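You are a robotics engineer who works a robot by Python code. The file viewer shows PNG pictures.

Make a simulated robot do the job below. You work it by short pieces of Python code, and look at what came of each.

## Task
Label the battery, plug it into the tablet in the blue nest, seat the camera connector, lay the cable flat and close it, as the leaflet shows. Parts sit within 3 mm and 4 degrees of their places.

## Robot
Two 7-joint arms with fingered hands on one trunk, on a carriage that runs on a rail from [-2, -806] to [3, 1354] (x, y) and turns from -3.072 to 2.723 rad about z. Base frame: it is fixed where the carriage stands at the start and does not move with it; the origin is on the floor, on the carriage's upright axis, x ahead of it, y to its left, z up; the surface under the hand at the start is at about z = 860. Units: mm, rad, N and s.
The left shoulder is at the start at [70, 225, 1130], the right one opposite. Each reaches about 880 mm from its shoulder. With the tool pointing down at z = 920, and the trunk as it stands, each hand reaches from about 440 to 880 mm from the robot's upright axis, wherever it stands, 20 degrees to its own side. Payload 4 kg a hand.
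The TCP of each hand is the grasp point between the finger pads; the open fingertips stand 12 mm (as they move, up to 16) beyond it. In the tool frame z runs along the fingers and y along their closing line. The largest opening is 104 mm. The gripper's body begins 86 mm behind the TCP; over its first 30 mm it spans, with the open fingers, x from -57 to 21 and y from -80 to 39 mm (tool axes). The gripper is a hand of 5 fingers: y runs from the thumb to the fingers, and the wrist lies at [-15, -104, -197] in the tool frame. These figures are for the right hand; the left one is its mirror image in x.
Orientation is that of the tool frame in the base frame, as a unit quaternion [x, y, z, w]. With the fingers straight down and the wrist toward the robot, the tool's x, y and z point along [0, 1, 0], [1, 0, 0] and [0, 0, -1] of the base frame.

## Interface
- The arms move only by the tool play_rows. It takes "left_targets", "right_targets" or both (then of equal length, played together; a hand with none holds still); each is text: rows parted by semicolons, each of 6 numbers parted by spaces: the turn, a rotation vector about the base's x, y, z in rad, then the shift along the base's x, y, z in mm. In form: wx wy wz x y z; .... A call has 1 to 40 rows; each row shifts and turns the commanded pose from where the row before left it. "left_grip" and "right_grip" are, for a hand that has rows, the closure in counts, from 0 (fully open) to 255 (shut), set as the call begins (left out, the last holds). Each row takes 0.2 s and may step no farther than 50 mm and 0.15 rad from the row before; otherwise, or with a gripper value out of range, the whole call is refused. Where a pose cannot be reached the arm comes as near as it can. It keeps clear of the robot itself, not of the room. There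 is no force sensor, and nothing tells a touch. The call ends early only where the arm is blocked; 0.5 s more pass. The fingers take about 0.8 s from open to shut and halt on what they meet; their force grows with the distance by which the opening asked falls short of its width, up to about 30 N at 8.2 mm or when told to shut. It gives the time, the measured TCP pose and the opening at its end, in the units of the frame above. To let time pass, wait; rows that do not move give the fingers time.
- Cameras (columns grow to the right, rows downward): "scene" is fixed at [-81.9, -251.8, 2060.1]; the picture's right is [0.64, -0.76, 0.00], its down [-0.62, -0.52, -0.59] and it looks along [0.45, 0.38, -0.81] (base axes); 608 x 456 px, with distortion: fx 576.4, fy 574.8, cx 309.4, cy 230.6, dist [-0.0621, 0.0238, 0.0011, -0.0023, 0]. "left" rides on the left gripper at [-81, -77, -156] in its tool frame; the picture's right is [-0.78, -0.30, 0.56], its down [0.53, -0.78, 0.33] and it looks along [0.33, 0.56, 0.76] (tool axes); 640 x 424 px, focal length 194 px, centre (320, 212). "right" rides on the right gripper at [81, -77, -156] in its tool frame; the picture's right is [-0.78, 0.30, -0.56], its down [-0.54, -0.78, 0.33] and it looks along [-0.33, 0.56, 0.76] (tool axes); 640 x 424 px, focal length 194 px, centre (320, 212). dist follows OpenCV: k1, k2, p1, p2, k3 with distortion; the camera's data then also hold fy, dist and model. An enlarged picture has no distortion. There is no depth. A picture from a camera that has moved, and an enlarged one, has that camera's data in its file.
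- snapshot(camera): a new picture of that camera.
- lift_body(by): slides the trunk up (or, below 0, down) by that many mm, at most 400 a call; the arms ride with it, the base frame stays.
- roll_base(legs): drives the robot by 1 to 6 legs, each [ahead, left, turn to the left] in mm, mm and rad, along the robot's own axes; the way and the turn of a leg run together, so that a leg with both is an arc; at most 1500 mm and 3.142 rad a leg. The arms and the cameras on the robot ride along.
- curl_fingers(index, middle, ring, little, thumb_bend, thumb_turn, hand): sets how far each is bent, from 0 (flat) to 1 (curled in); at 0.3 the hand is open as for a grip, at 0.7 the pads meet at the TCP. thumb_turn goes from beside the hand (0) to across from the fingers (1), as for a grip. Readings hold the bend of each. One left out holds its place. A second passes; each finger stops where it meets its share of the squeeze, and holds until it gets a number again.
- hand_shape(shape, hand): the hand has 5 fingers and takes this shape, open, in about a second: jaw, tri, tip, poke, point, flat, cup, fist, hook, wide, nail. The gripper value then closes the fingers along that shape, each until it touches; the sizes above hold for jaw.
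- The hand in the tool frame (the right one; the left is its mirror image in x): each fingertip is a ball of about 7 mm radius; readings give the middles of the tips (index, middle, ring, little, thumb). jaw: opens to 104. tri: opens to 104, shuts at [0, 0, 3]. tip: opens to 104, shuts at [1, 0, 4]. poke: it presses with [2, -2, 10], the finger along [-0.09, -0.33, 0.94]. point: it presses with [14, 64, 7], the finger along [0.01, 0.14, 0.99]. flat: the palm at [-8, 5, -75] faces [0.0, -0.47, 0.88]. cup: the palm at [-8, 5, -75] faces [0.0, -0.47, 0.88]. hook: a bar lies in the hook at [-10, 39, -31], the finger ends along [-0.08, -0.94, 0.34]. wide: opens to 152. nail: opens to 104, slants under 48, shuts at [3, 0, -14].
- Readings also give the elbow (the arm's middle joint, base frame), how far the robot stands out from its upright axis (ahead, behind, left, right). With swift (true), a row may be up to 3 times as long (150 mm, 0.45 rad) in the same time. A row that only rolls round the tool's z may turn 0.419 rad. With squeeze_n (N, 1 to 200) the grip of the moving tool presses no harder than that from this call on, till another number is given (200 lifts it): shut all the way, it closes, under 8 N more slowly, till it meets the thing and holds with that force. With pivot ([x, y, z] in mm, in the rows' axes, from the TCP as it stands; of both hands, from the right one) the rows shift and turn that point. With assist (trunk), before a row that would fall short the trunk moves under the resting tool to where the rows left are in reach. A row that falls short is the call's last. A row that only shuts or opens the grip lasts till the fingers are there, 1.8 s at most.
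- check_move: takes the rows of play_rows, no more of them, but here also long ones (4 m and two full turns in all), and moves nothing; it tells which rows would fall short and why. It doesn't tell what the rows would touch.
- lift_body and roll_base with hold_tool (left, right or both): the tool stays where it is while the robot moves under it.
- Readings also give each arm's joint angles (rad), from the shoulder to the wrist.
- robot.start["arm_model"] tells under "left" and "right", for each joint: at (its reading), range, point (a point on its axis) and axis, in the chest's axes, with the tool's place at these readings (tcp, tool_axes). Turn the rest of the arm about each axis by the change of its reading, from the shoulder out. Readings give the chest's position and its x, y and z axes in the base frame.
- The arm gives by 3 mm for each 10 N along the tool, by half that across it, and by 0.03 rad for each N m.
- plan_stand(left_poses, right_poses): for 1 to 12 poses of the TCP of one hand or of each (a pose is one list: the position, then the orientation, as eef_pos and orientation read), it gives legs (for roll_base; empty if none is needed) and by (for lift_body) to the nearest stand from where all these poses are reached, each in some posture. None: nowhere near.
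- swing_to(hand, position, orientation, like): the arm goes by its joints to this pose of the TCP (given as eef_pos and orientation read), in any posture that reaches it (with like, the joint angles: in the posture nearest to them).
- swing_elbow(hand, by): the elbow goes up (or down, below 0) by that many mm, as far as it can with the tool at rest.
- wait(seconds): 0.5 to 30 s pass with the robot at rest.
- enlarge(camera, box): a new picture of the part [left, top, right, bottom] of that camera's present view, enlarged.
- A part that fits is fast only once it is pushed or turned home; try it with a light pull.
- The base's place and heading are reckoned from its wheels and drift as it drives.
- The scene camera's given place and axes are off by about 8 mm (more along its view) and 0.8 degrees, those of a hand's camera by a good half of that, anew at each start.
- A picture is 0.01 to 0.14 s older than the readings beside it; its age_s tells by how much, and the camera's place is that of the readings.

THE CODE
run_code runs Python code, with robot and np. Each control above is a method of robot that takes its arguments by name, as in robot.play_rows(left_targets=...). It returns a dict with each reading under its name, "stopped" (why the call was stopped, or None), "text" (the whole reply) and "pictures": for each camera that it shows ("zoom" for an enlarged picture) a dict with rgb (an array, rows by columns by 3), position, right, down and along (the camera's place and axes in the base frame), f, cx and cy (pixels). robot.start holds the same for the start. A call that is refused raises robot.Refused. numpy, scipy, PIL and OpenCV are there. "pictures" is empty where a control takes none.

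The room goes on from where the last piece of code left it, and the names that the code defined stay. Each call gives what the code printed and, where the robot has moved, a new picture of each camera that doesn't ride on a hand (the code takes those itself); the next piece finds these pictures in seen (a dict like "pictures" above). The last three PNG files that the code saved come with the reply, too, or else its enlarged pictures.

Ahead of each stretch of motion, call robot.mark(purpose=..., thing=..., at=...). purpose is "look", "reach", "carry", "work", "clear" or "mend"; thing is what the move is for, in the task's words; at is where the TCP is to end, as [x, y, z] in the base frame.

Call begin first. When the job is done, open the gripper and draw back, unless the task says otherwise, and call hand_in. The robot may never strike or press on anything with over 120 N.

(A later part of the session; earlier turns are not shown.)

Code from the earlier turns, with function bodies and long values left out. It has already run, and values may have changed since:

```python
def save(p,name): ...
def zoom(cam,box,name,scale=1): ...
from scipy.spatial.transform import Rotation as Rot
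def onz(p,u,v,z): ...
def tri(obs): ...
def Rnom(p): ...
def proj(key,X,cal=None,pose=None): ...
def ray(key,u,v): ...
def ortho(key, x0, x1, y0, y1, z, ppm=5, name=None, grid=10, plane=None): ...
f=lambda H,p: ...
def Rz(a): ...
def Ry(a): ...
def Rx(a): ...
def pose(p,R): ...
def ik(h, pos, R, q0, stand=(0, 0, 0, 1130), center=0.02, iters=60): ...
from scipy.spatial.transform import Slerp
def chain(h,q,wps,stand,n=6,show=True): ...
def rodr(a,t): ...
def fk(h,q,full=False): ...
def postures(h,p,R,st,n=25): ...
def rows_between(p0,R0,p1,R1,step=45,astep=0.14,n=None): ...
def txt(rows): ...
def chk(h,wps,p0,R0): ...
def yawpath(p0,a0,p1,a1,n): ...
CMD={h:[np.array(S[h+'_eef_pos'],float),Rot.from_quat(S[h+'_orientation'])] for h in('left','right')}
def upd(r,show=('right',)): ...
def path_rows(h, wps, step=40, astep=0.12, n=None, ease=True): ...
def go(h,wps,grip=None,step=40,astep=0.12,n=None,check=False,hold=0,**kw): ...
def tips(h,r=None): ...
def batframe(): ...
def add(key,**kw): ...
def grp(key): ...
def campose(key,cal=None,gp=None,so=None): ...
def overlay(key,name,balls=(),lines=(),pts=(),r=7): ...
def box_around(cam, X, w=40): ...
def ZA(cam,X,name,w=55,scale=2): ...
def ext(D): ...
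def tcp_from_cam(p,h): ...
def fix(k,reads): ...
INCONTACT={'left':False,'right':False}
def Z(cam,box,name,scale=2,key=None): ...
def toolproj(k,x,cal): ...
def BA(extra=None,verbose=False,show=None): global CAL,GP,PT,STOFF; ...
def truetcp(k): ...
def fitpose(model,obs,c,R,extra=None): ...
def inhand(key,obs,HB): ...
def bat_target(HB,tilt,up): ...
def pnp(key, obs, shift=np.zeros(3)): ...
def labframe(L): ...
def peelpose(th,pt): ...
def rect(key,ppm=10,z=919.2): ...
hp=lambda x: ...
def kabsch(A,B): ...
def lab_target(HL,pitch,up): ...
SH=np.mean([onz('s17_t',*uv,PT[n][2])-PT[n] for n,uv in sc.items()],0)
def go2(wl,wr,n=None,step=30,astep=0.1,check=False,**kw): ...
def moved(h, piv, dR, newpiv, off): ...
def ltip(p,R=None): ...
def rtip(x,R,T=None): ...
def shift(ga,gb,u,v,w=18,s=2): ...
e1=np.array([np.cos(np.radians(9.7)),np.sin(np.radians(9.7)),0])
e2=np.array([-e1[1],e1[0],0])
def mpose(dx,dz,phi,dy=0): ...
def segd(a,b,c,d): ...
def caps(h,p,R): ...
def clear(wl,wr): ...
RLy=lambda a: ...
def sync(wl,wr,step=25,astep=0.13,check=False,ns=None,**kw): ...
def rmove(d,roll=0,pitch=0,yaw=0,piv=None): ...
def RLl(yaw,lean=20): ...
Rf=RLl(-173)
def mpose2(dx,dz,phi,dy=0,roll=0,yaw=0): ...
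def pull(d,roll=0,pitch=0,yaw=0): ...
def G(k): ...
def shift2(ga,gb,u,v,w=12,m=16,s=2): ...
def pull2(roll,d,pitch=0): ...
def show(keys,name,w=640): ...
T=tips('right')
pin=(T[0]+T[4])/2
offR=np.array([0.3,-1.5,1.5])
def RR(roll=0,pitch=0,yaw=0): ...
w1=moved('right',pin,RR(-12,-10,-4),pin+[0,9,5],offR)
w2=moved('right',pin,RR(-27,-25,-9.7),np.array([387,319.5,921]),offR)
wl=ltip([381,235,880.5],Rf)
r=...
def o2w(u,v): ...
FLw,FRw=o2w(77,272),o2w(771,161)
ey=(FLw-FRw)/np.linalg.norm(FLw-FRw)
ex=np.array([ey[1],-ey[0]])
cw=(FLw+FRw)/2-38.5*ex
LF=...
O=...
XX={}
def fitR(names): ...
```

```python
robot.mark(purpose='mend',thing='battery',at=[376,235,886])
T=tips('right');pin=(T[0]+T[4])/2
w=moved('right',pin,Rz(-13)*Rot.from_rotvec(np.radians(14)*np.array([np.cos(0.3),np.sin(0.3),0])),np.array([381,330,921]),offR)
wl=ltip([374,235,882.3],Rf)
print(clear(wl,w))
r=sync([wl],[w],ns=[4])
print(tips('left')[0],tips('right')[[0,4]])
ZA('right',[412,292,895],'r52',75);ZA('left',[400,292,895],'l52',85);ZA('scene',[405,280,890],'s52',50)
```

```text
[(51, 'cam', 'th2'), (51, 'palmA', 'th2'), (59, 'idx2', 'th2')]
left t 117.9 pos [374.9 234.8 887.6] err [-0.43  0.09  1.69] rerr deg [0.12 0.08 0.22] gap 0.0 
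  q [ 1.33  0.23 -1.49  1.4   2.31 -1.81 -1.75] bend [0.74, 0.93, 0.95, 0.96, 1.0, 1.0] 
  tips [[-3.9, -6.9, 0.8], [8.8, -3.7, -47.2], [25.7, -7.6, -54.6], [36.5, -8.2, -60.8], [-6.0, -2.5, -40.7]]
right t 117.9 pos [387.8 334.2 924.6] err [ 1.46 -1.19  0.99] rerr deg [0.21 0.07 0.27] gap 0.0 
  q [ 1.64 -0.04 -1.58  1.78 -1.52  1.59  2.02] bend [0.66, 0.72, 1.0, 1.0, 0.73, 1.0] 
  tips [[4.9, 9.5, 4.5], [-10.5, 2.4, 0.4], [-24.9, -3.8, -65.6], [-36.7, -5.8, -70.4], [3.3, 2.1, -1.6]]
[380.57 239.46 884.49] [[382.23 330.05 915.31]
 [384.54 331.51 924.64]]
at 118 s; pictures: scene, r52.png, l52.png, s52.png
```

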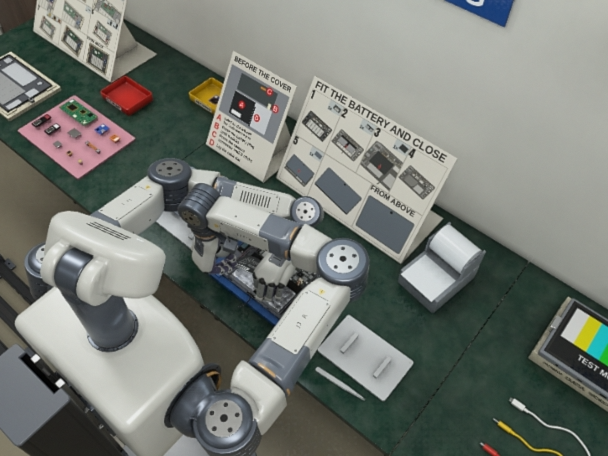

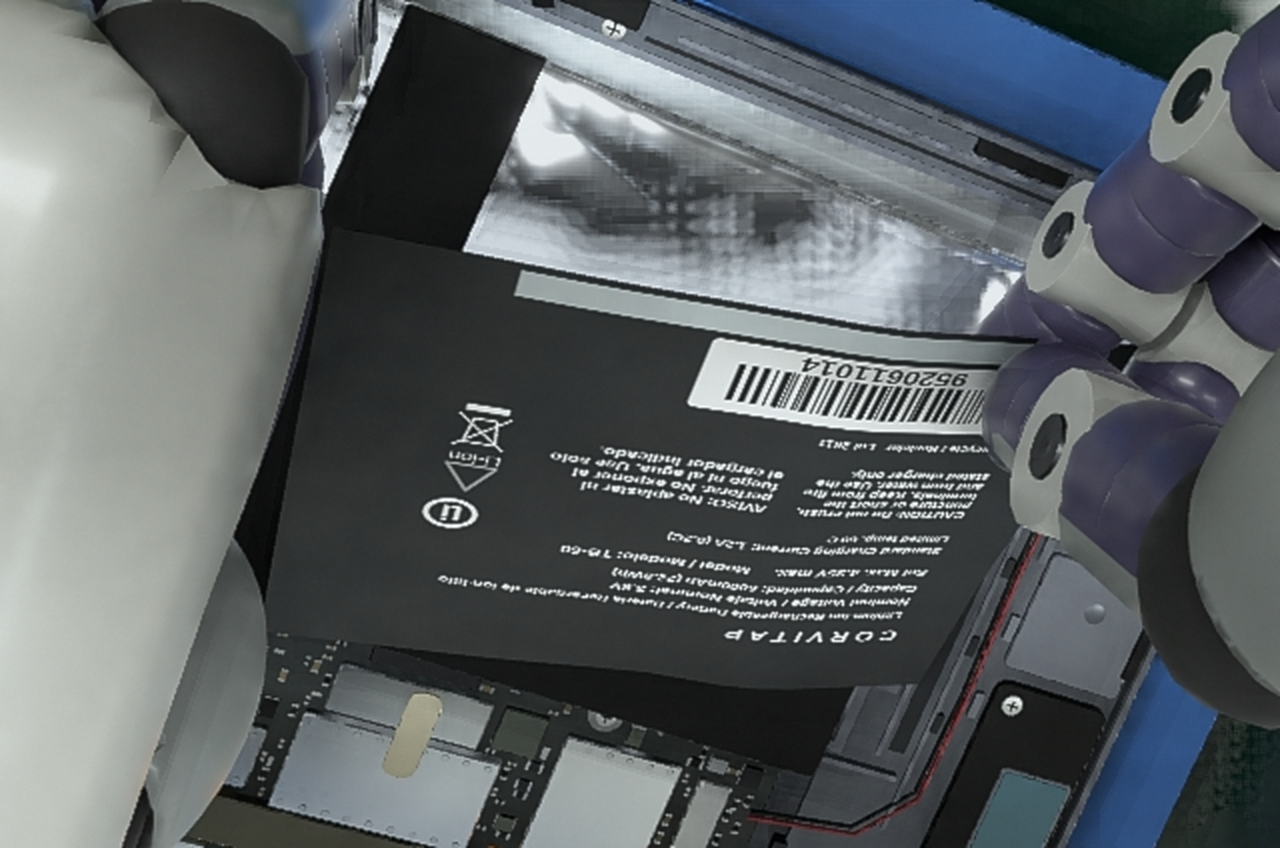

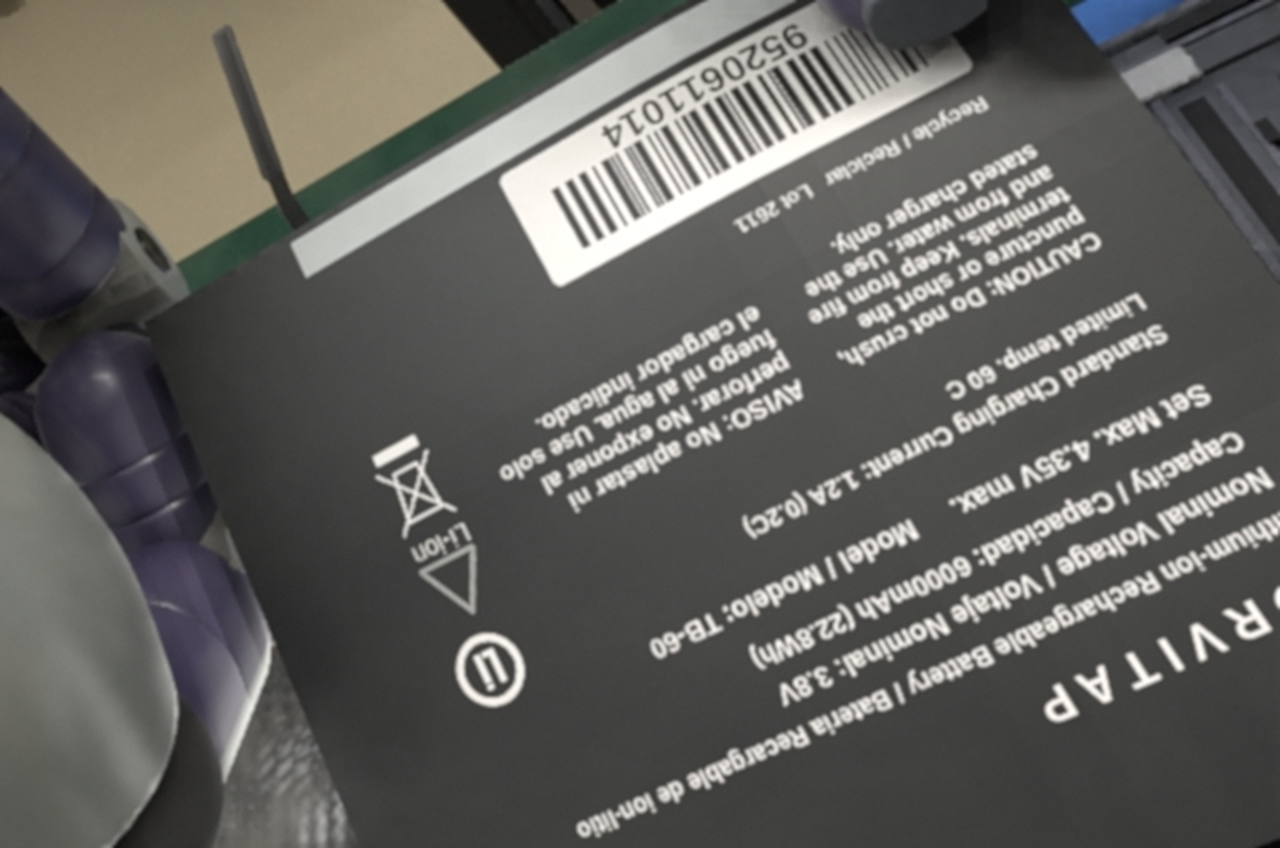

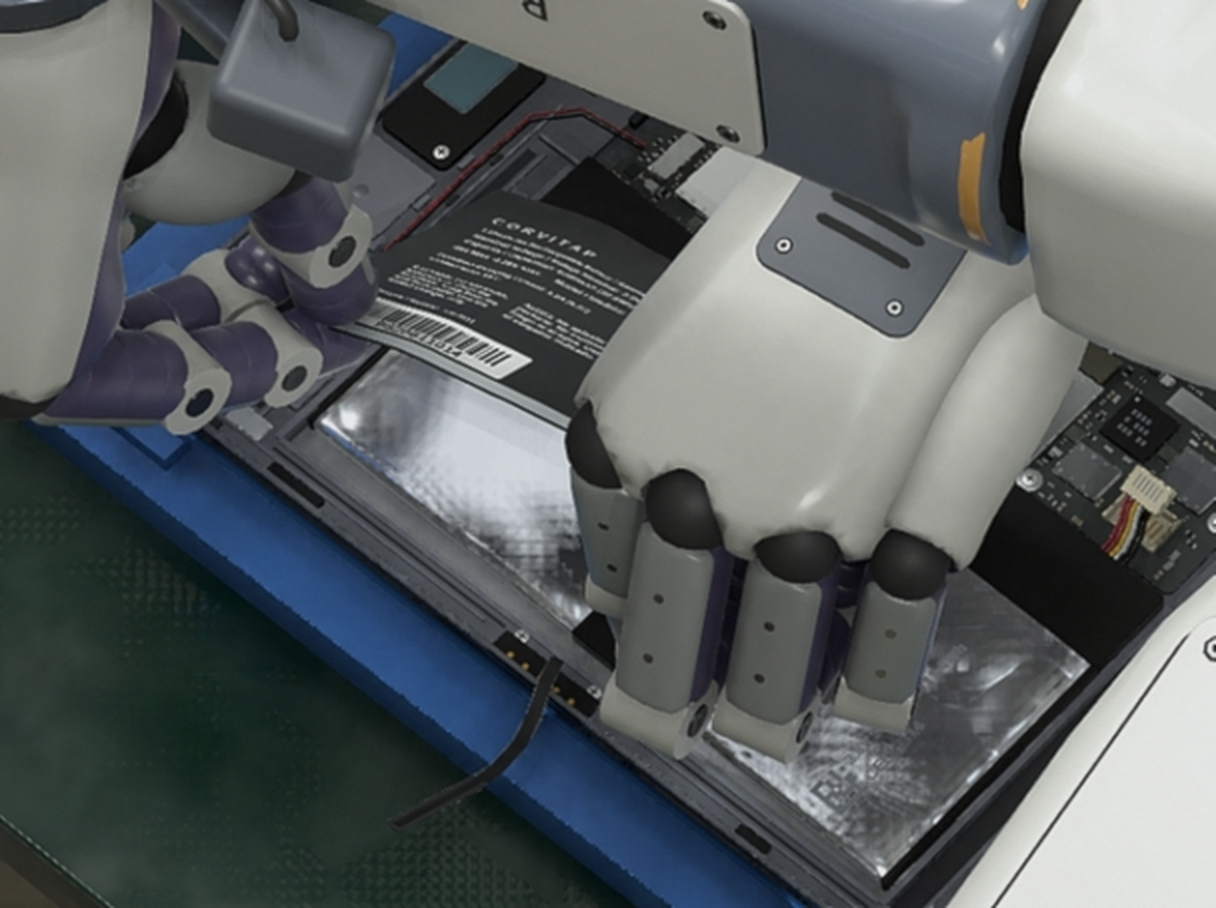

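```python
pnp('r52',dict(sp3=(1012,706)),SH)
print('batFL',*tri([('r52',813,775),('s52',592,157)]))
print('tape',*tri([('r52',546,58),('s52',572,631)]))
for n,p in dict(NL=(315,425),NR=(882,880),FR=(1162,602)).items(): print(n,onz('s52',*p,877.9),onz('s52',*p,879.5))
print('shield corner',*tri([('r52',567,738),('s52',675,195)]))
O=dict(C=[('r52',888,637),('s52',500,222)],P=[('r52',733,636),('l52',1062,703),('s52',590,252)],bcRF=[('r52',688,402),('l52',557,287),('s52',532,362)],bcRN=[('r52',715,339),('l52',499,178),('s52',502,381)],
 Li=[('r52',450,512),('l52',490,669)],AV=[('r52',762,509),('l52',795,392)],Lim=[('r52',945,539),('l52',1138,303)],Set=[('r52',922,573),('l52',1202,397)],TB=[('r52',566,549),('l52',660,648)],Mod=[('r52',772,569),('l52',907,531)],N9=[('r52',962,379),('l52',797,38)],stR=[('r52',523,270),('l52',290,243)],litio=[('r52',442,579),('l52',583,829)])
XX={}
for n,o in O.items():
    x,e=tri(o);XX[n]=x;print(n,x.round(1),e.round(1))
fitR(['C','P','Lim','Set','N9']);Rl,tl=fitR(['AV','TB','Mod','bcRF','bcRN','Li','stR','litio'])
for n in ('FL','FR','NR','NL'): print(n,(Rl.apply(LF[n])+tl).round(1))
ZA('right',[460,270,878],'r52b',35);ZA('scene',[455,205,878],'s52b',20)
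```

```text
r52 pnp px [0.2] [-0.76 -0.08 -0.37]
batFL [459.6  336.37 877.73] [0.38 0.38]
tape [374.93 263.61 879.64] [0.44 0.44]
NL [377.57 334.72 877.9 ] [376.94 333.93 879.5 ]
NR [374.14 182.58 877.9 ] [373.52 181.99 879.5 ]
FR [455.   181.16 877.9 ] [454.27 180.57 879.5 ]
shield corner [441.35 295.23 921.63] [2.22 2.22]
C [431.6 334.9 887.7] [0.3 0.3]
P [436.9 315.5 889.6] [1.2 1.5 0.6]
bcRF [399.2 293.7 916.6] [1.  1.1 0.5]
bcRN [389.4 292.7 923. ] [0.8 1.5 1. ]
Li [425.1 274.7 903.4] [1. 1.]
AV [412.2 308.6 905.6] [0.9 0.9]
Lim [411.5 334.5 897.6] [1.1 1.1]
Set [418.7 334.9 893.1] [1.1 1.1]
TB [426.9 289.3 899.9] [1.1 1.1]
Mod [422.9 313.  897.9] [0.7 0.7]
N9 [385.3 321.8 917.4] [1. 1.]
stR [387.4 271.4 927.6] [0.9 0.9]
litio [437.4 277.1 895.2] [1.1 1.1]
['C', 'P', 'Lim', 'Set', 'N9'] yaw,pitch,roll [  4.7  30.5 -13.1] centre [417.1 300.8 905.6] res [2.1 1.  0.6 1.  0.5]
['AV', 'TB', 'Mod', 'bcRF', 'bcRN', 'Li', 'stR', 'litio'] yaw,pitch,roll [ 5.1 32.8 -5.6] centre [416.6 300.6 904.2] res [0.5 0.5 1.8 0.3 0.4 0.7 0.9 0.8]
FL [442.6 346.8 879.7]
FR [455.1 260.1 887. ]
NR [390.7 254.3 928.7]
NL [378.2 341.1 921.5]
at 118 s; pictures: r52b.png, s52b.png
```

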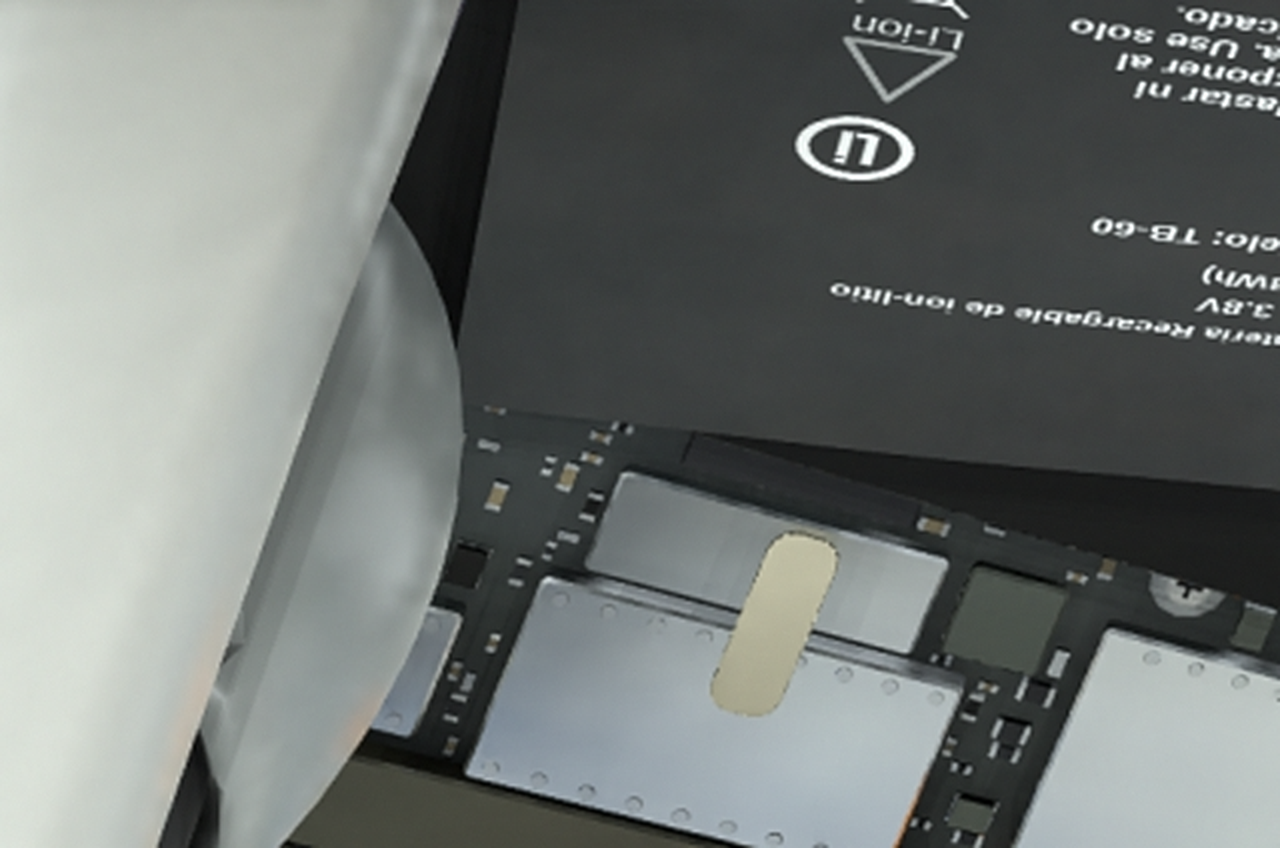

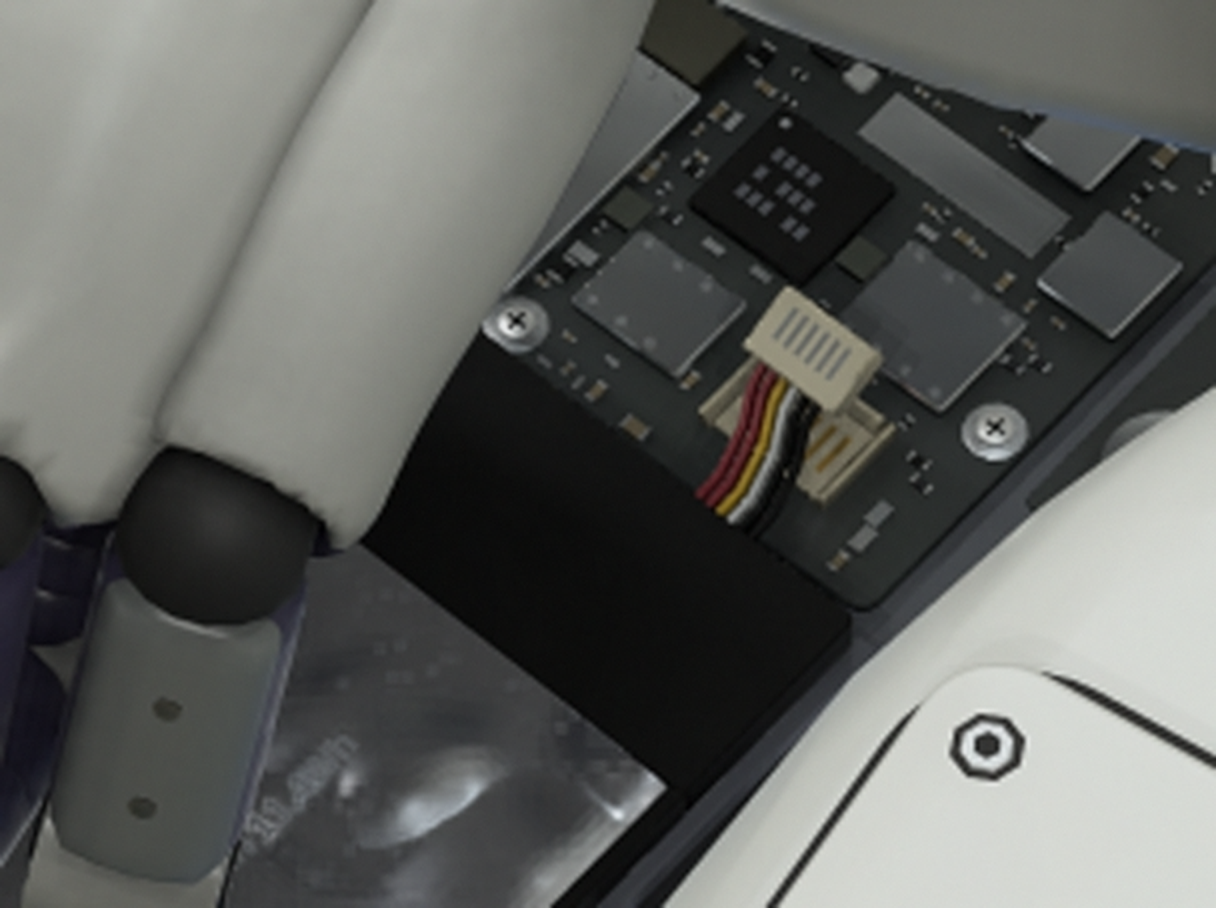

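```python
robot.mark(purpose='mend',thing='battery',at=[467,245,890])
T=tips('right');pin=(T[0]+T[4])/2;pl_=Rl.inv().apply(pin-tl);print('pinch in label',pl_)
Rcur=Rot.from_euler('ZYX',[5,32,-8],degrees=True)
def labpose(far,Rt,Rc,tc):
    # hand command that takes the label from pose (Rc,tc) to attitude Rt with its far edge's middle at far
    f0=tc+Rc.apply([38.5,0,0]);return moved('right',f0,Rt*Rc.inv(),np.array(far,float),offR)
w=labpose([448,300,886],Ry(19),Rcur,tl)
wl=[ltip([377,231,893],Rf),ltip([425,234,897],Rf),ltip([464,243,895],Rf),ltip([466,245,889],Rf)]
p0_,R0_=CMD['right'];S=Slerp([0,1],Rot.concatenate([R0_,w[1]]))
wr=[(p0_+(w[0]-p0_)*t,S(t)) for t in (0.05,0.5,0.95,1)]
print([clear(a,b)[0] for a,b in zip(wl,wr)],w[0])
r=sync(wl,wr,check=True)
if 'every row' in r['text']:
    r=sync(wl,wr);INCONTACT['left']=False;INCONTACT['right']=False
    print(tips('left')[0],tips('right')[[0,4]])
    ZA('right',[420,285,890],'r53',80);ZA('left',[445,270,885],'l53',60);ZA('scene',[415,275,885],'s53',50)
```

```text
pinch in label [-34.09  33.23  -0.  ]
[(55, 'palmA', 'th2'), (63, 'idx2', 'th2'), (75, 'idx2', 'th2'), (76, 'idx2', 'th2')] [381.94 336.49 916.01]
6 every row is in reach
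left fingertips at the last pose, as now bent (base frame): [[473.0, 249.0, 890.0], [488.0, 238.0, 936.0], [495.0, 223.0, 942.0], [501.0, 211.0, 947.0], [483.0, 253.0, 930.0]]
right fingertips at the last pose, as now bent (base frame): [[378.0, 332.0, 906.0], [384.0, 345.0, 918.0], [344.0, 368.0, 967.0], [346.0, 379.0, 973.0], [379.0, 333.0, 916.0]]
left t 120.4 pos [466.6 244.1 893.5] err [-0.73 -0.61  0.89] rerr deg [0.09 0.08 0.06] gap 0.0 
  q [ 1.41  0.07 -1.55  0.91  2.3  -2.01 -2.02] bend [0.71, 0.93, 0.95, 0.96, 1.0, 1.0] 
  tips [[-1.1, -1.4, 3.0], [8.8, -3.7, -47.2], [25.7, -7.6, -54.6], [36.5, -8.2, -60.8], [-6.0, -2.5, -40.7]]
right t 120.4 pos [380.5 335.4 917.9] err [-1.44 -1.09  1.89] rerr deg [ 0.05 -0.06  0.27] gap 0.0 
  q [ 1.66 -0.02 -1.65  1.96 -1.78  1.5   2.37] bend [0.66, 0.72, 1.0, 1.0, 0.73, 1.0] 
  tips [[4.9, 9.5, 4.5], [-9.8, 3.1, -0.4], [-24.9, -3.8, -65.6], [-36.7, -5.8, -70.4], [3.3, 2.1, -1.6]]
[466.75 245.23 890.2 ] [[376.71 333.3  907.14]
 [376.99 333.28 916.86]]
at 120 s; pictures: scene, r53.png, l53.png, s53.png
```

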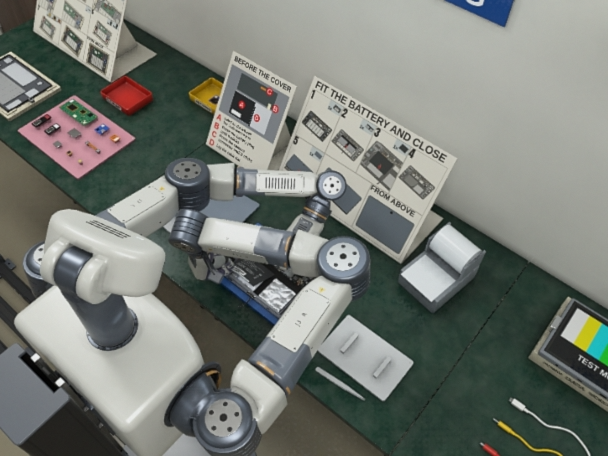

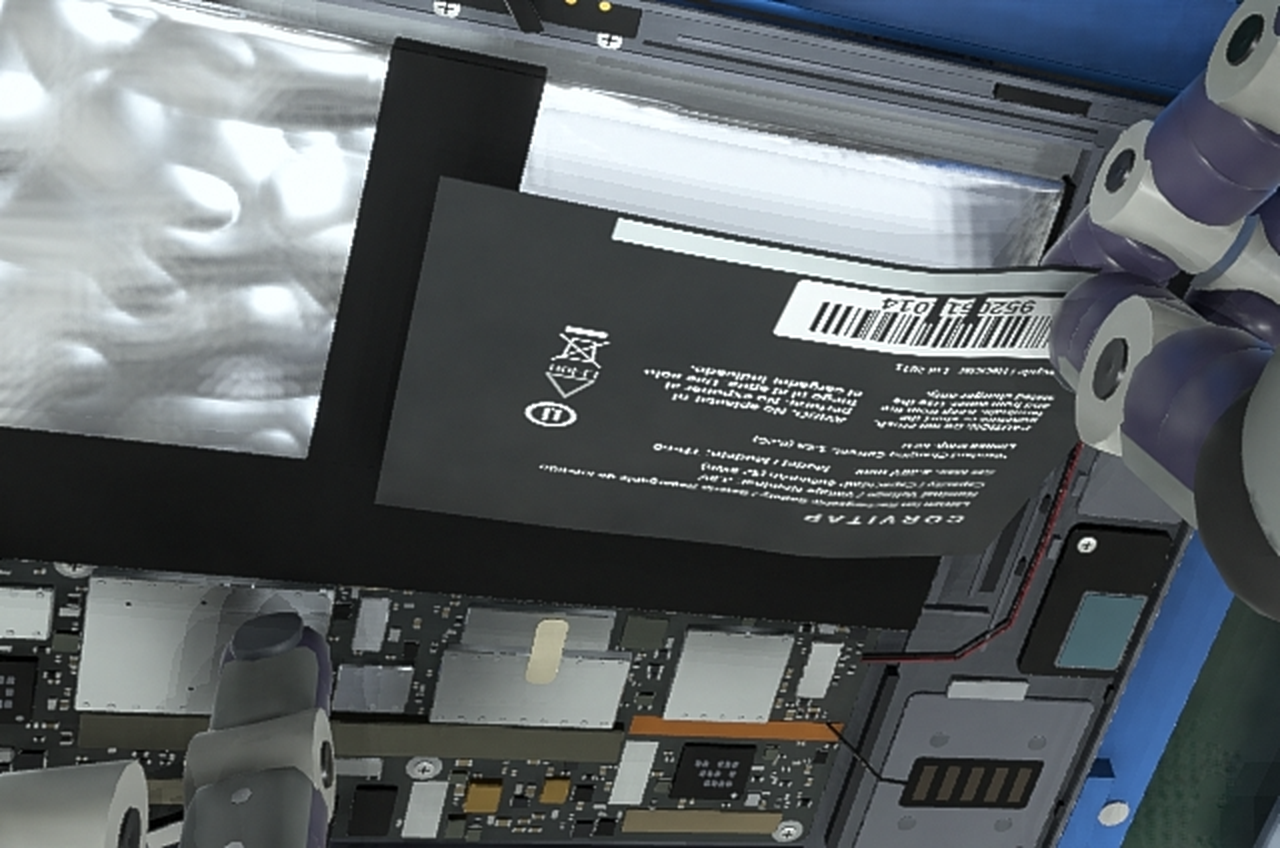

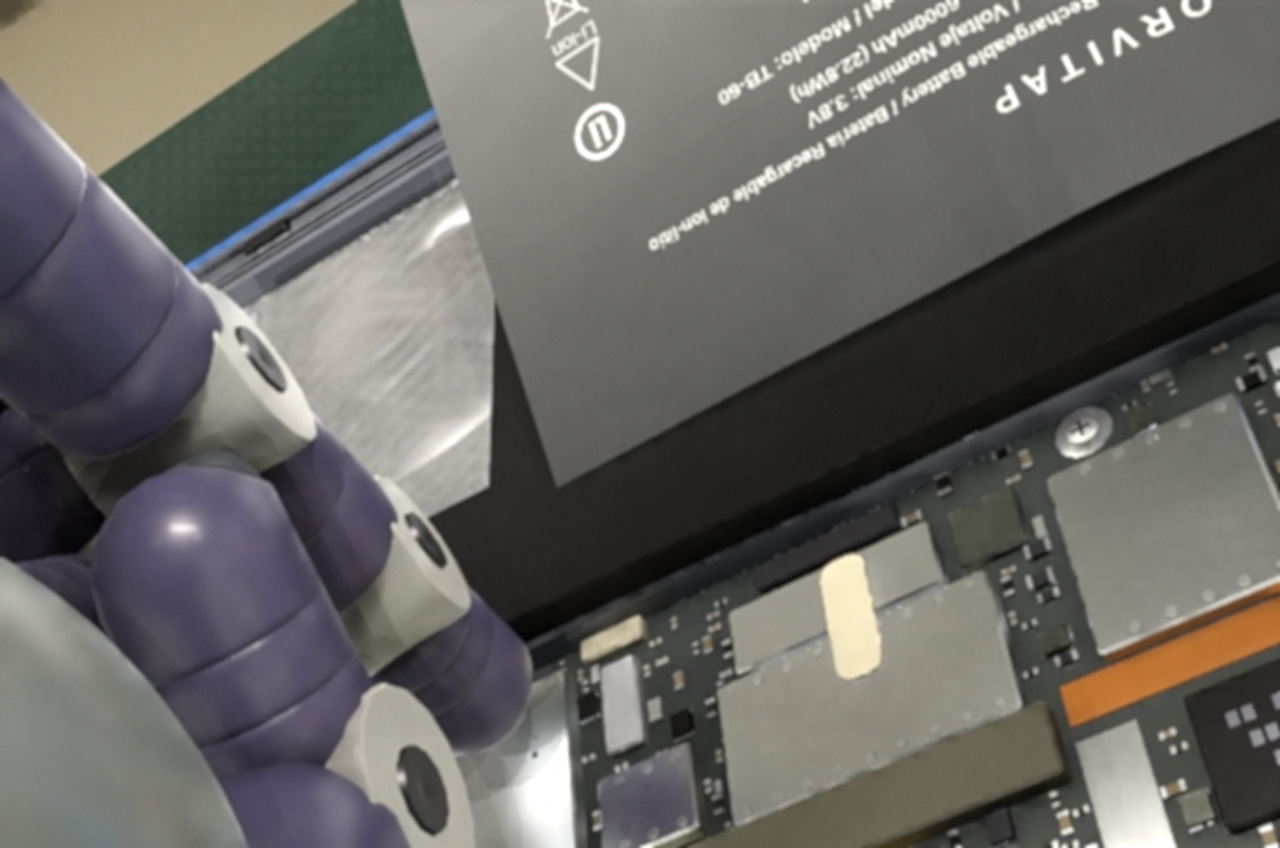

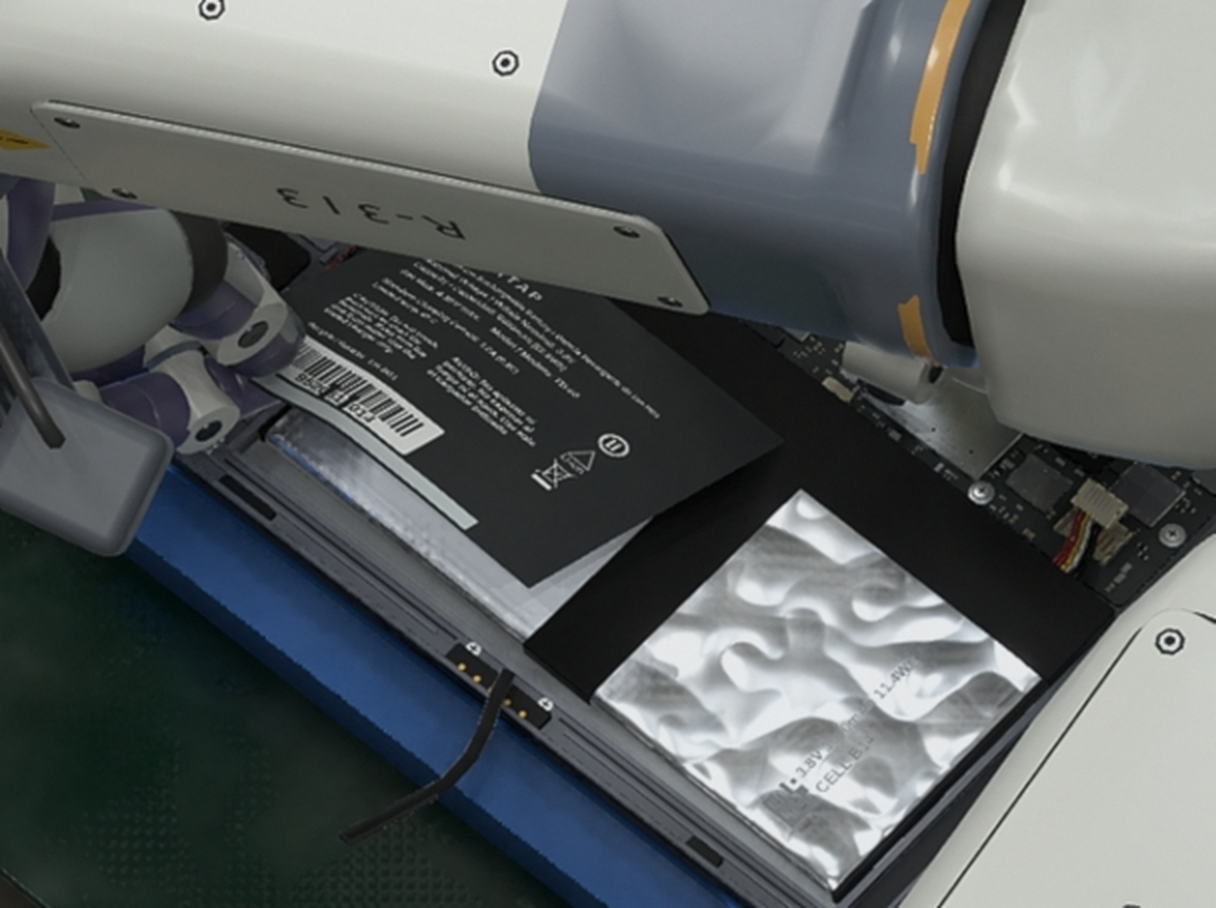

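```python
pnp('r53',dict(sp3=(1087,545),b4=(423,768),b5=(788,831),nFL=(1113,813)),SH);pnp('l53',dict(b6=(1083,431)),SH)
print('bi1',*tri([('r53',307,458),('l53',490,487),('s53',800,489)]))
print('tape',*tri([('r53',547,67),('s53',527,637)]),*tri([('r53',395,37),('s53',594,688)]))
print('screw',*tri([('r53',609,40),('s53',473,648)]))
print('pad',*tri([('r53',546,651),('l53',851,615)]),'shield',*tri([('r53',688,631),('l53',1048,477)]),*tri([('r53',333,590),('l53',566,668)]))
O=dict(FR=[('r53',375,502),('l53',560,487),('s53',783,440)],P=[('r53',812,518),('l53',1007,100),('s53',535,294)],Li=[('r53',551,413),('l53',599,131),('s53',613,445)],NR=[('r53',441,177),('s53',529,586)],bcRF=[('r53',773,333),('s53',444,433)],stR=[('r53',620,218),('s53',467,529)],TB=[('r53',658,447),('l53',725,95),('s53',575,393)],litio=[('r53',543,467),('l53',655,243),('s53',657,416)])
XX={}
for n,o in O.items():
    x,e=tri(o);XX[n]=x;print(n,x.round(1),e.round(1))
Rl,tl=fitR(['FR','Li','NR','bcRF','stR','TB','litio','P'])
for n in ('FL','FR','NR','NL'): print(n,(Rl.apply(LF[n])+tl).round(1))
print('nail',onz('r53',268,614,882),onz('r53',268,614,880))
```

```text
r53 pnp px [1.1 1.  0.6 4.6] [-1.07 -0.31 -0.52]
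l53 pnp px [0.2] [-0.26 -2.04  0.64]
bi1 [435.   244.92 881.28] [0.55 0.42 0.36]
tape [375.95 264.47 876.84] [1.86 1.86] [375.7  246.8  877.16] [2. 2.]
screw [368.29 270.55 878.59] [0.37 0.37]
pad [468.92 281.22 878.16] [0.14 0.14] shield [463.73 301.25 877.81] [0.03 0.03] [459.93 250.78 877.88] [0.27 0.27]
FR [440.8 254.3 882.1] [0.6 0.4 0.6]
P [430.8 311.3 889.8] [0.6 0.1 0.6]
Li [411.6 272.3 897.6] [0.6 0.3 0.5]
NR [370.9 255.5 914.8] [0.5 0.5]
bcRF [388.4 294.2 908.1] [0.2 0.2]
stR [373.2 273.6 913.4] [0.4 0.4]
TB [416.1 286.5 896.4] [0.6 0.2 0.6]
litio [425.  273.5 891.1] [0.4 0.1 0.4]
['FR', 'Li', 'NR', 'bcRF', 'stR', 'TB', 'litio', 'P'] yaw,pitch,roll [-1.3 24.3  2. ] centre [407.8 298.8 899.8] res [0.7 1.  0.5 0.7 2.  0.9 0.4 0.6]
FL [444.6 341.9 885.4]
FR [441.2 254.1 882.6]
NR [371.1 255.7 914.3]
NL [374.4 343.6 917.1]
nail [460.89 243.73 882.  ] [462.81 243.57 880.  ]
at 120 s; pictures: none, as the robot has not moved
```

```python
robot.mark(purpose='mend',thing='battery',at=[457,303,890])
offL=np.array([-0.3,-1.0,0.3])
wps=[ltip([468,275,890],Rf),ltip([468,301,889],Rf),ltip([465.5,303,886.8],Rf)]
wl=wps+[ltip([455.5,303,886.6],Rf)]
print([clear(a,CMD['right'])[0] for a in wl])
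r=sync(wl,[None]*4,ns=[0,0,1,4],check=True)
if 'every row' in r['text']:
    r=sync(wl,[None]*4,ns=[0,0,1,4])
    print(tips('left')[0],tips('right')[[0,4]])
    ZA('right',[420,285,890],'r54',80);ZA('left',[425,290,885],'l54',70);ZA('scene',[415,275,885],'s54',50)
```

```text
[(60, 'idx2', 'th2'), (48, 'idx2', 'th'), (44, 'idx2', 'th'), (35, 'idx2', 'th')]
9 every row is in reach
left fingertips at the last pose, as now bent (base frame): [[457.0, 304.0, 886.0], [478.0, 295.0, 932.0], [486.0, 280.0, 938.0], [491.0, 269.0, 943.0], [473.0, 310.0, 927.0]]
right fingertips at the last pose, as now bent (base frame): [[378.0, 332.0, 906.0], [383.0, 346.0, 917.0], [344.0, 368.0, 967.0], [346.0, 379.0, 973.0], [379.0, 333.0, 916.0]]
left t 122.6 pos [456.9 302.3 889.2] err [-0.73  0.19  0.29] rerr deg [0.09 0.08 0.06] gap 0.0 
  q [ 1.44  0.25 -1.62  1.1   2.35 -1.98 -2.04] bend [0.71, 0.93, 0.95, 0.96, 1.0, 1.0] 
  tips [[-1.1, -1.4, 3.0], [8.8, -3.7, -47.2], [25.7, -7.6, -54.6], [36.5, -8.2, -60.8], [-6.0, -2.5, -40.7]]
right t 122.6 pos [380.7 335.5 918. ] err [-1.24 -0.99  1.99] rerr deg [ 0.05 -0.06  0.27] gap 0.0 
  q [ 1.66 -0.02 -1.64  1.96 -1.77  1.5   2.37] bend [0.66, 0.72, 1.0, 1.0, 0.73, 1.0] 
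  tips [[4.9, 9.5, 4.5], [-9.8, 3.1, -0.4], [-24.9, -3.8, -65.6], [-36.7, -5.8, -70.4], [3.3, 2.1, -1.6]]
[457.05 303.43 885.9 ] [[376.91 333.4  907.24]
 [377.19 333.38 916.96]]
at 123 s; pictures: scene, r54.png, l54.png, s54.png
```

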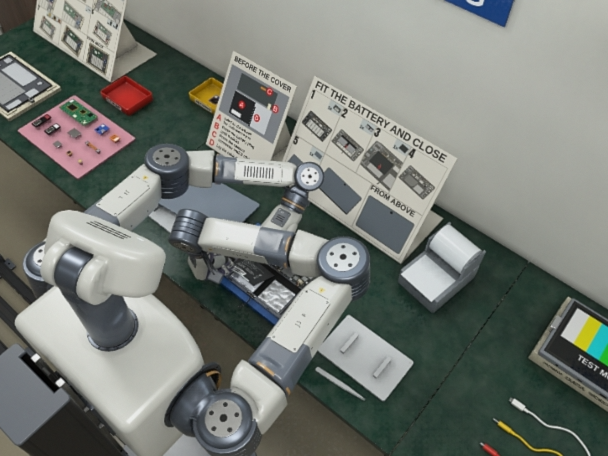

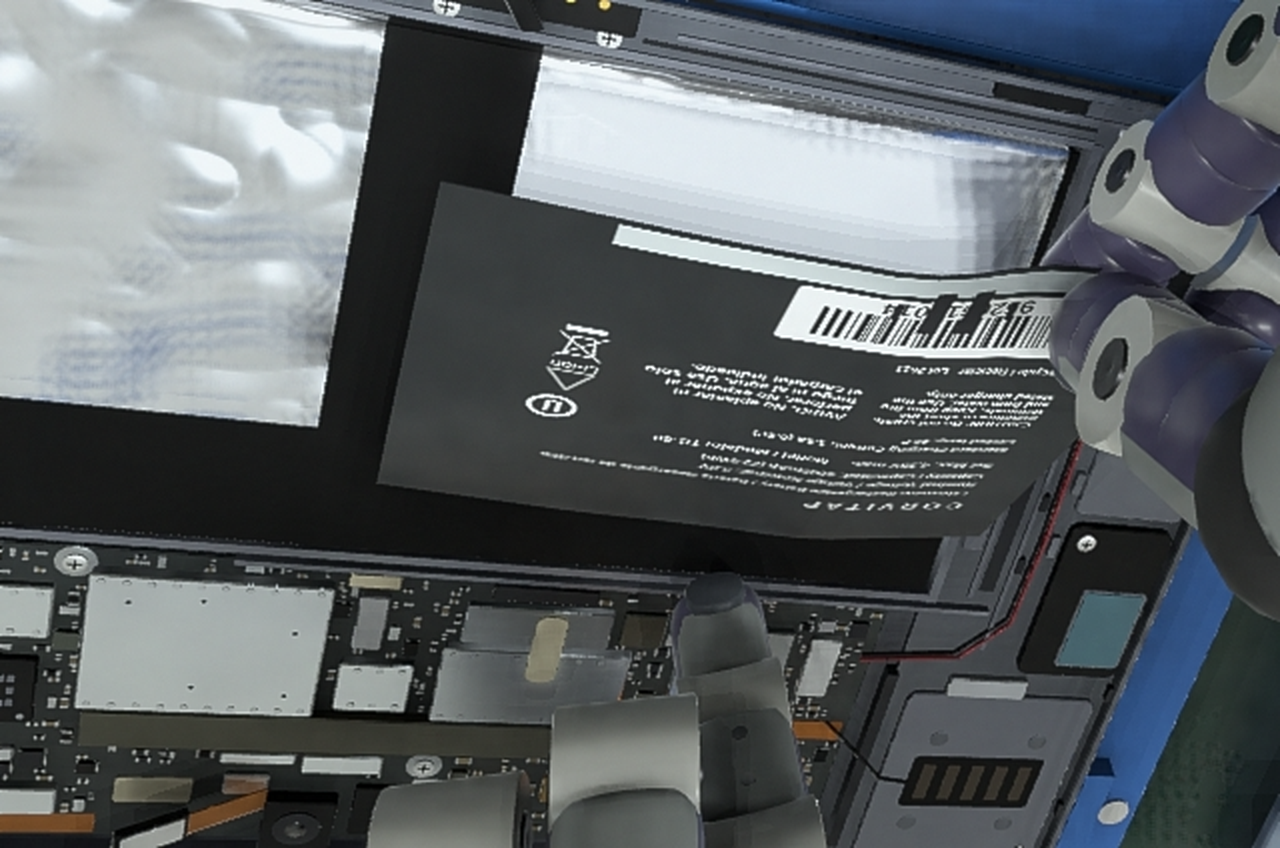

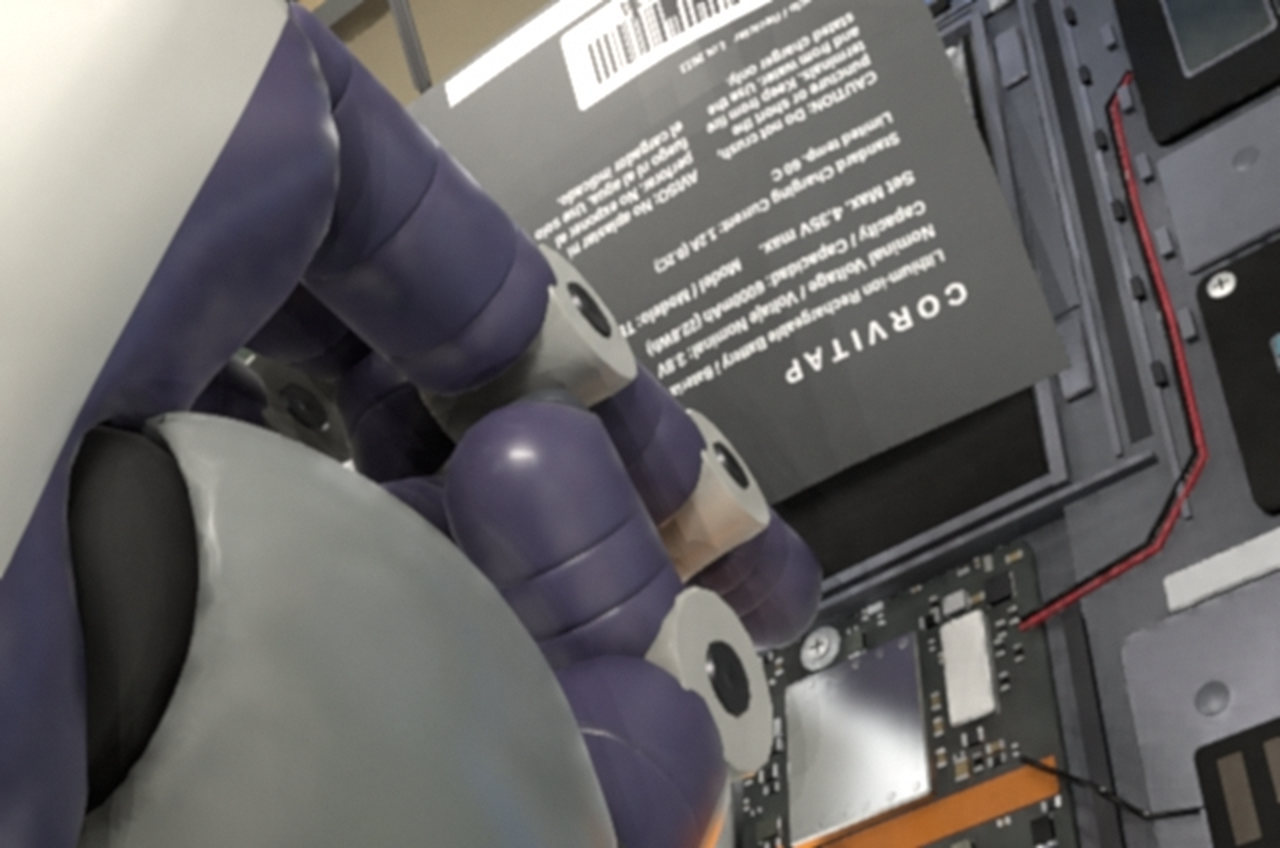

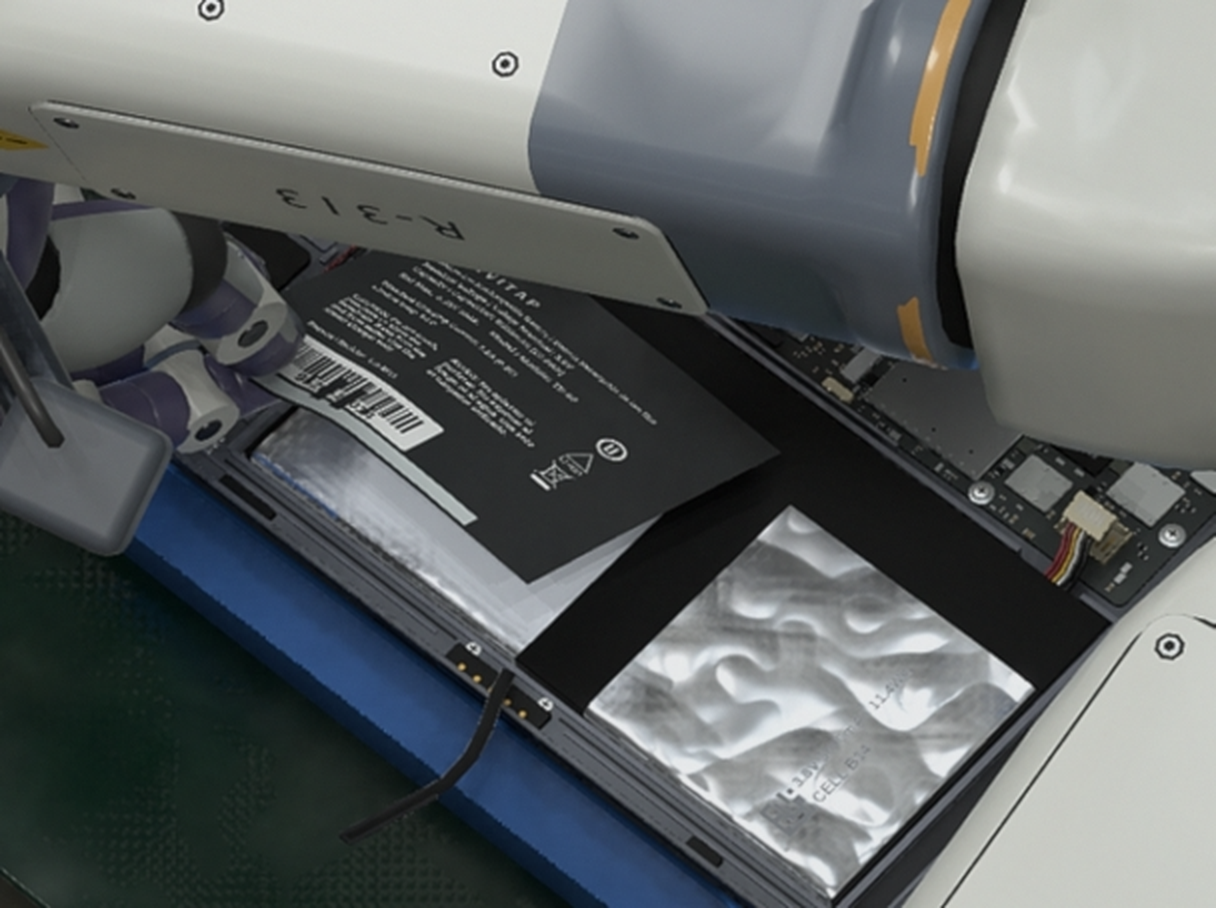

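```python
pnp('r54',dict(sp3=(1087,544),b4=(423,767),b3=(75,562),nFL=(1113,812)),SH);pnp('l54',dict(b6=(819,648),sp3=(1221,285)),SH)
print('bi1',*tri([('r54',318,427),('s54',790,506)]),onz('s54',790,506,877.9),onz('r54',318,427,877.9))
print('batFL',*tri([('r54',929,592),('l54',1049,473)]),onz('l54',1049,473,877.9),onz('r54',929,592,877.9))
print('batNL',onz('r54',1080,150,877.9),onz('s54',247,453,877.9))
O=dict(FR=[('r54',378,483),('s54',781,454)],FL=[('r54',982,534),('l54',1069,366)],P=[('r54',812,506),('l54',795,372),('s54',533,303)],C=[('r54',955,506),('l54',957,294)],Li=[('r54',551,406),('s54',611,450)],NR=[('r54',441,182),('s54',528,583)],bcRF=[('r54',774,335),('s54',442,431),('l54',582,109)],stR=[('r54',620,225),('s54',466,525),('l54',444,83)],Mod=[('r54',856,453),('l54',735,266)],Lim=[('r54',1012,439),('l54',888,120)],Rec=[('r54',1085,372),('s54',312,325)])
XX={}
for n,o in O.items():
    x,e=tri(o);XX[n]=x;print(n,x.round(1),e.round(1))
Rl,tl=fitR(['FR','FL','Li','NR','bcRF','stR','P','C','Mod','Lim'])
T=tips('right');pin=(T[0]+T[4])/2;print(pin,Rl.inv().apply(pin-tl))
RH=CMD['right'][1];print('tool axes',RH.as_matrix().T.round(2))
```

```text
r54 pnp px [1.4 1.7 0.5 4.2] [-1.27 -0.45 -0.33]
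l54 pnp px [0.6 0.8] [-1.34 -2.64  0.19]
bi1 [432.69 245.58 877.31] [0.23 0.23] [432.64 245.49 877.9 ] [431.98 245.51 877.9 ]
batFL [452.46 336.63 878.47] [0.14 0.14] [451.98 336.24 877.9 ] [452.9 337.  877.9]
batNL [371.12 335.59 877.9 ] [372.47 335.14 877.9 ]
FR [439.8 254.2 878.9] [0.2 0.2]
FL [439.8 341.5 878.8] [0.4 0.4]
P [430.  311.2 888. ] [0.3 0.1 0.3]
C [428.9 332.7 886. ] [0.1 0.1]
Li [411.5 272.6 896. ] [0.3 0.3]
NR [370.8 255.6 916. ] [0.5 0.5]
bcRF [387.6 293.9 909.9] [0.3 0.3 0.1]
stR [372.1 273.  917.1] [0.6 0.5 0.1]
Mod [415.  310.5 895.5] [2.3 2.3]
Lim [407.8 332.7 896.9] [0.2 0.2]
Rec [395.4 338.6 896. ] [1.4 1.4]
['FR', 'FL', 'Li', 'NR', 'bcRF', 'stR', 'P', 'C', 'Mod', 'Lim'] yaw,pitch,roll [-1.  28.8  0. ] centre [406.4 298.8 898.5] res [1.1 1.7 0.7 1.5 1.1 0.2 2.1 0.7 2.4 1.2]
[377.05 333.39 912.1 ] [-32.75  34.13  -2.49]
tool axes [[-0.34 -0.93 -0.16]
 [-0.58  0.34 -0.74]
 [ 0.74 -0.16 -0.65]]
at 123 s; pictures: none, as the robot has not moved
```

```python
robot.mark(purpose='carry',thing='label',at=[391,329,902])
offR=np.array([-0.3,-1.3,1.7])
pin=np.array([377.3,333.2,912.0])
wA=moved('right',pin,Ry(14),np.array([382,329.5,905.5]),offR)
wB=moved('right',pin,Ry(27),np.array([385,327.3,897.8]),offR)
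Rg=RLl(-160,14)
wl=[ltip([450,298,902],RLl(-168,18)),ltip([424,292,899],Rg)]
print(clear(wl[0],wA),clear(wl[1],wB),clear(ltip([414,291,883],Rg),(wB[0]-[0,0,5],wB[1])))
r=sync(wl,[wA,wB],step=12,astep=0.09,check=True)
if 'every row' in r['text']:
    r=sync(wl,[wA,wB],step=12,astep=0.09)
    print(tips('left')[0],tips('right')[[0,4]])
    ZA('right',[412,290,885],'r55',70);ZA('left',[412,300,885],'l55',65);ZA('scene',[410,285,885],'s55',45)
```

```text
[(10, 'idx2', 'th2'), (12, 'idx', 'th2'), (21, 'idx2', 'th')] [(-4, 'idx2', 'th2'), (-4, 'palmA', 'th2'), (-1, 'idx', 'th2')] [(-11, 'palmA', 'th2'), (-6, 'idx2', 'th2'), (6, 'idx', 'th2')]
6 every row is in reach
left fingertips at the last pose, as now bent (base frame): [[426.0, 293.0, 898.0], [443.0, 288.0, 946.0], [453.0, 275.0, 953.0], [461.0, 265.0, 959.0], [436.0, 302.0, 941.0]]
right fingertips at the last pose, as now bent (base frame): [[383.0, 327.0, 892.0], [393.0, 340.0, 899.0], [380.0, 362.0, 963.0], [385.0, 373.0, 967.0], [389.0, 328.0, 901.0]]
left t 124.3 pos [426.4 292.8 901.5] err [0.15 1.33 0.03] rerr deg [-0.02  0.19  0.18] gap 0.0 
  q [ 1.45  0.42 -1.59  1.43  2.35 -1.68 -1.77] bend [0.71, 0.93, 0.95, 0.96, 1.0, 1.0] 
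  tips [[-1.1, -1.4, 3.0], [8.8, -3.7, -47.2], [25.7, -7.6, -54.6], [36.5, -8.2, -60.8], [-6.0, -2.5, -40.7]]
right t 124.3 pos [393.9 329.7 900.8] err [ 2.15 -0.89  1.59] rerr deg [ 0.04 -0.02 -0.  ] gap 0.0 
  q [ 1.51  0.05 -1.54  1.68 -1.41  1.52  2.  ] bend [0.66, 0.72, 1.0, 1.0, 0.73, 1.0] 
  tips [[4.9, 9.5, 4.5], [-9.8, 3.1, -0.4], [-24.9, -3.8, -65.6], [-36.7, -5.8, -70.4], [3.3, 2.1, -1.6]]
[426.6  294.05 898.25] [[385.63 327.62 892.94]
 [390.3  327.6  901.47]]
at 124 s; pictures: scene, r55.png, l55.png, s55.png
```

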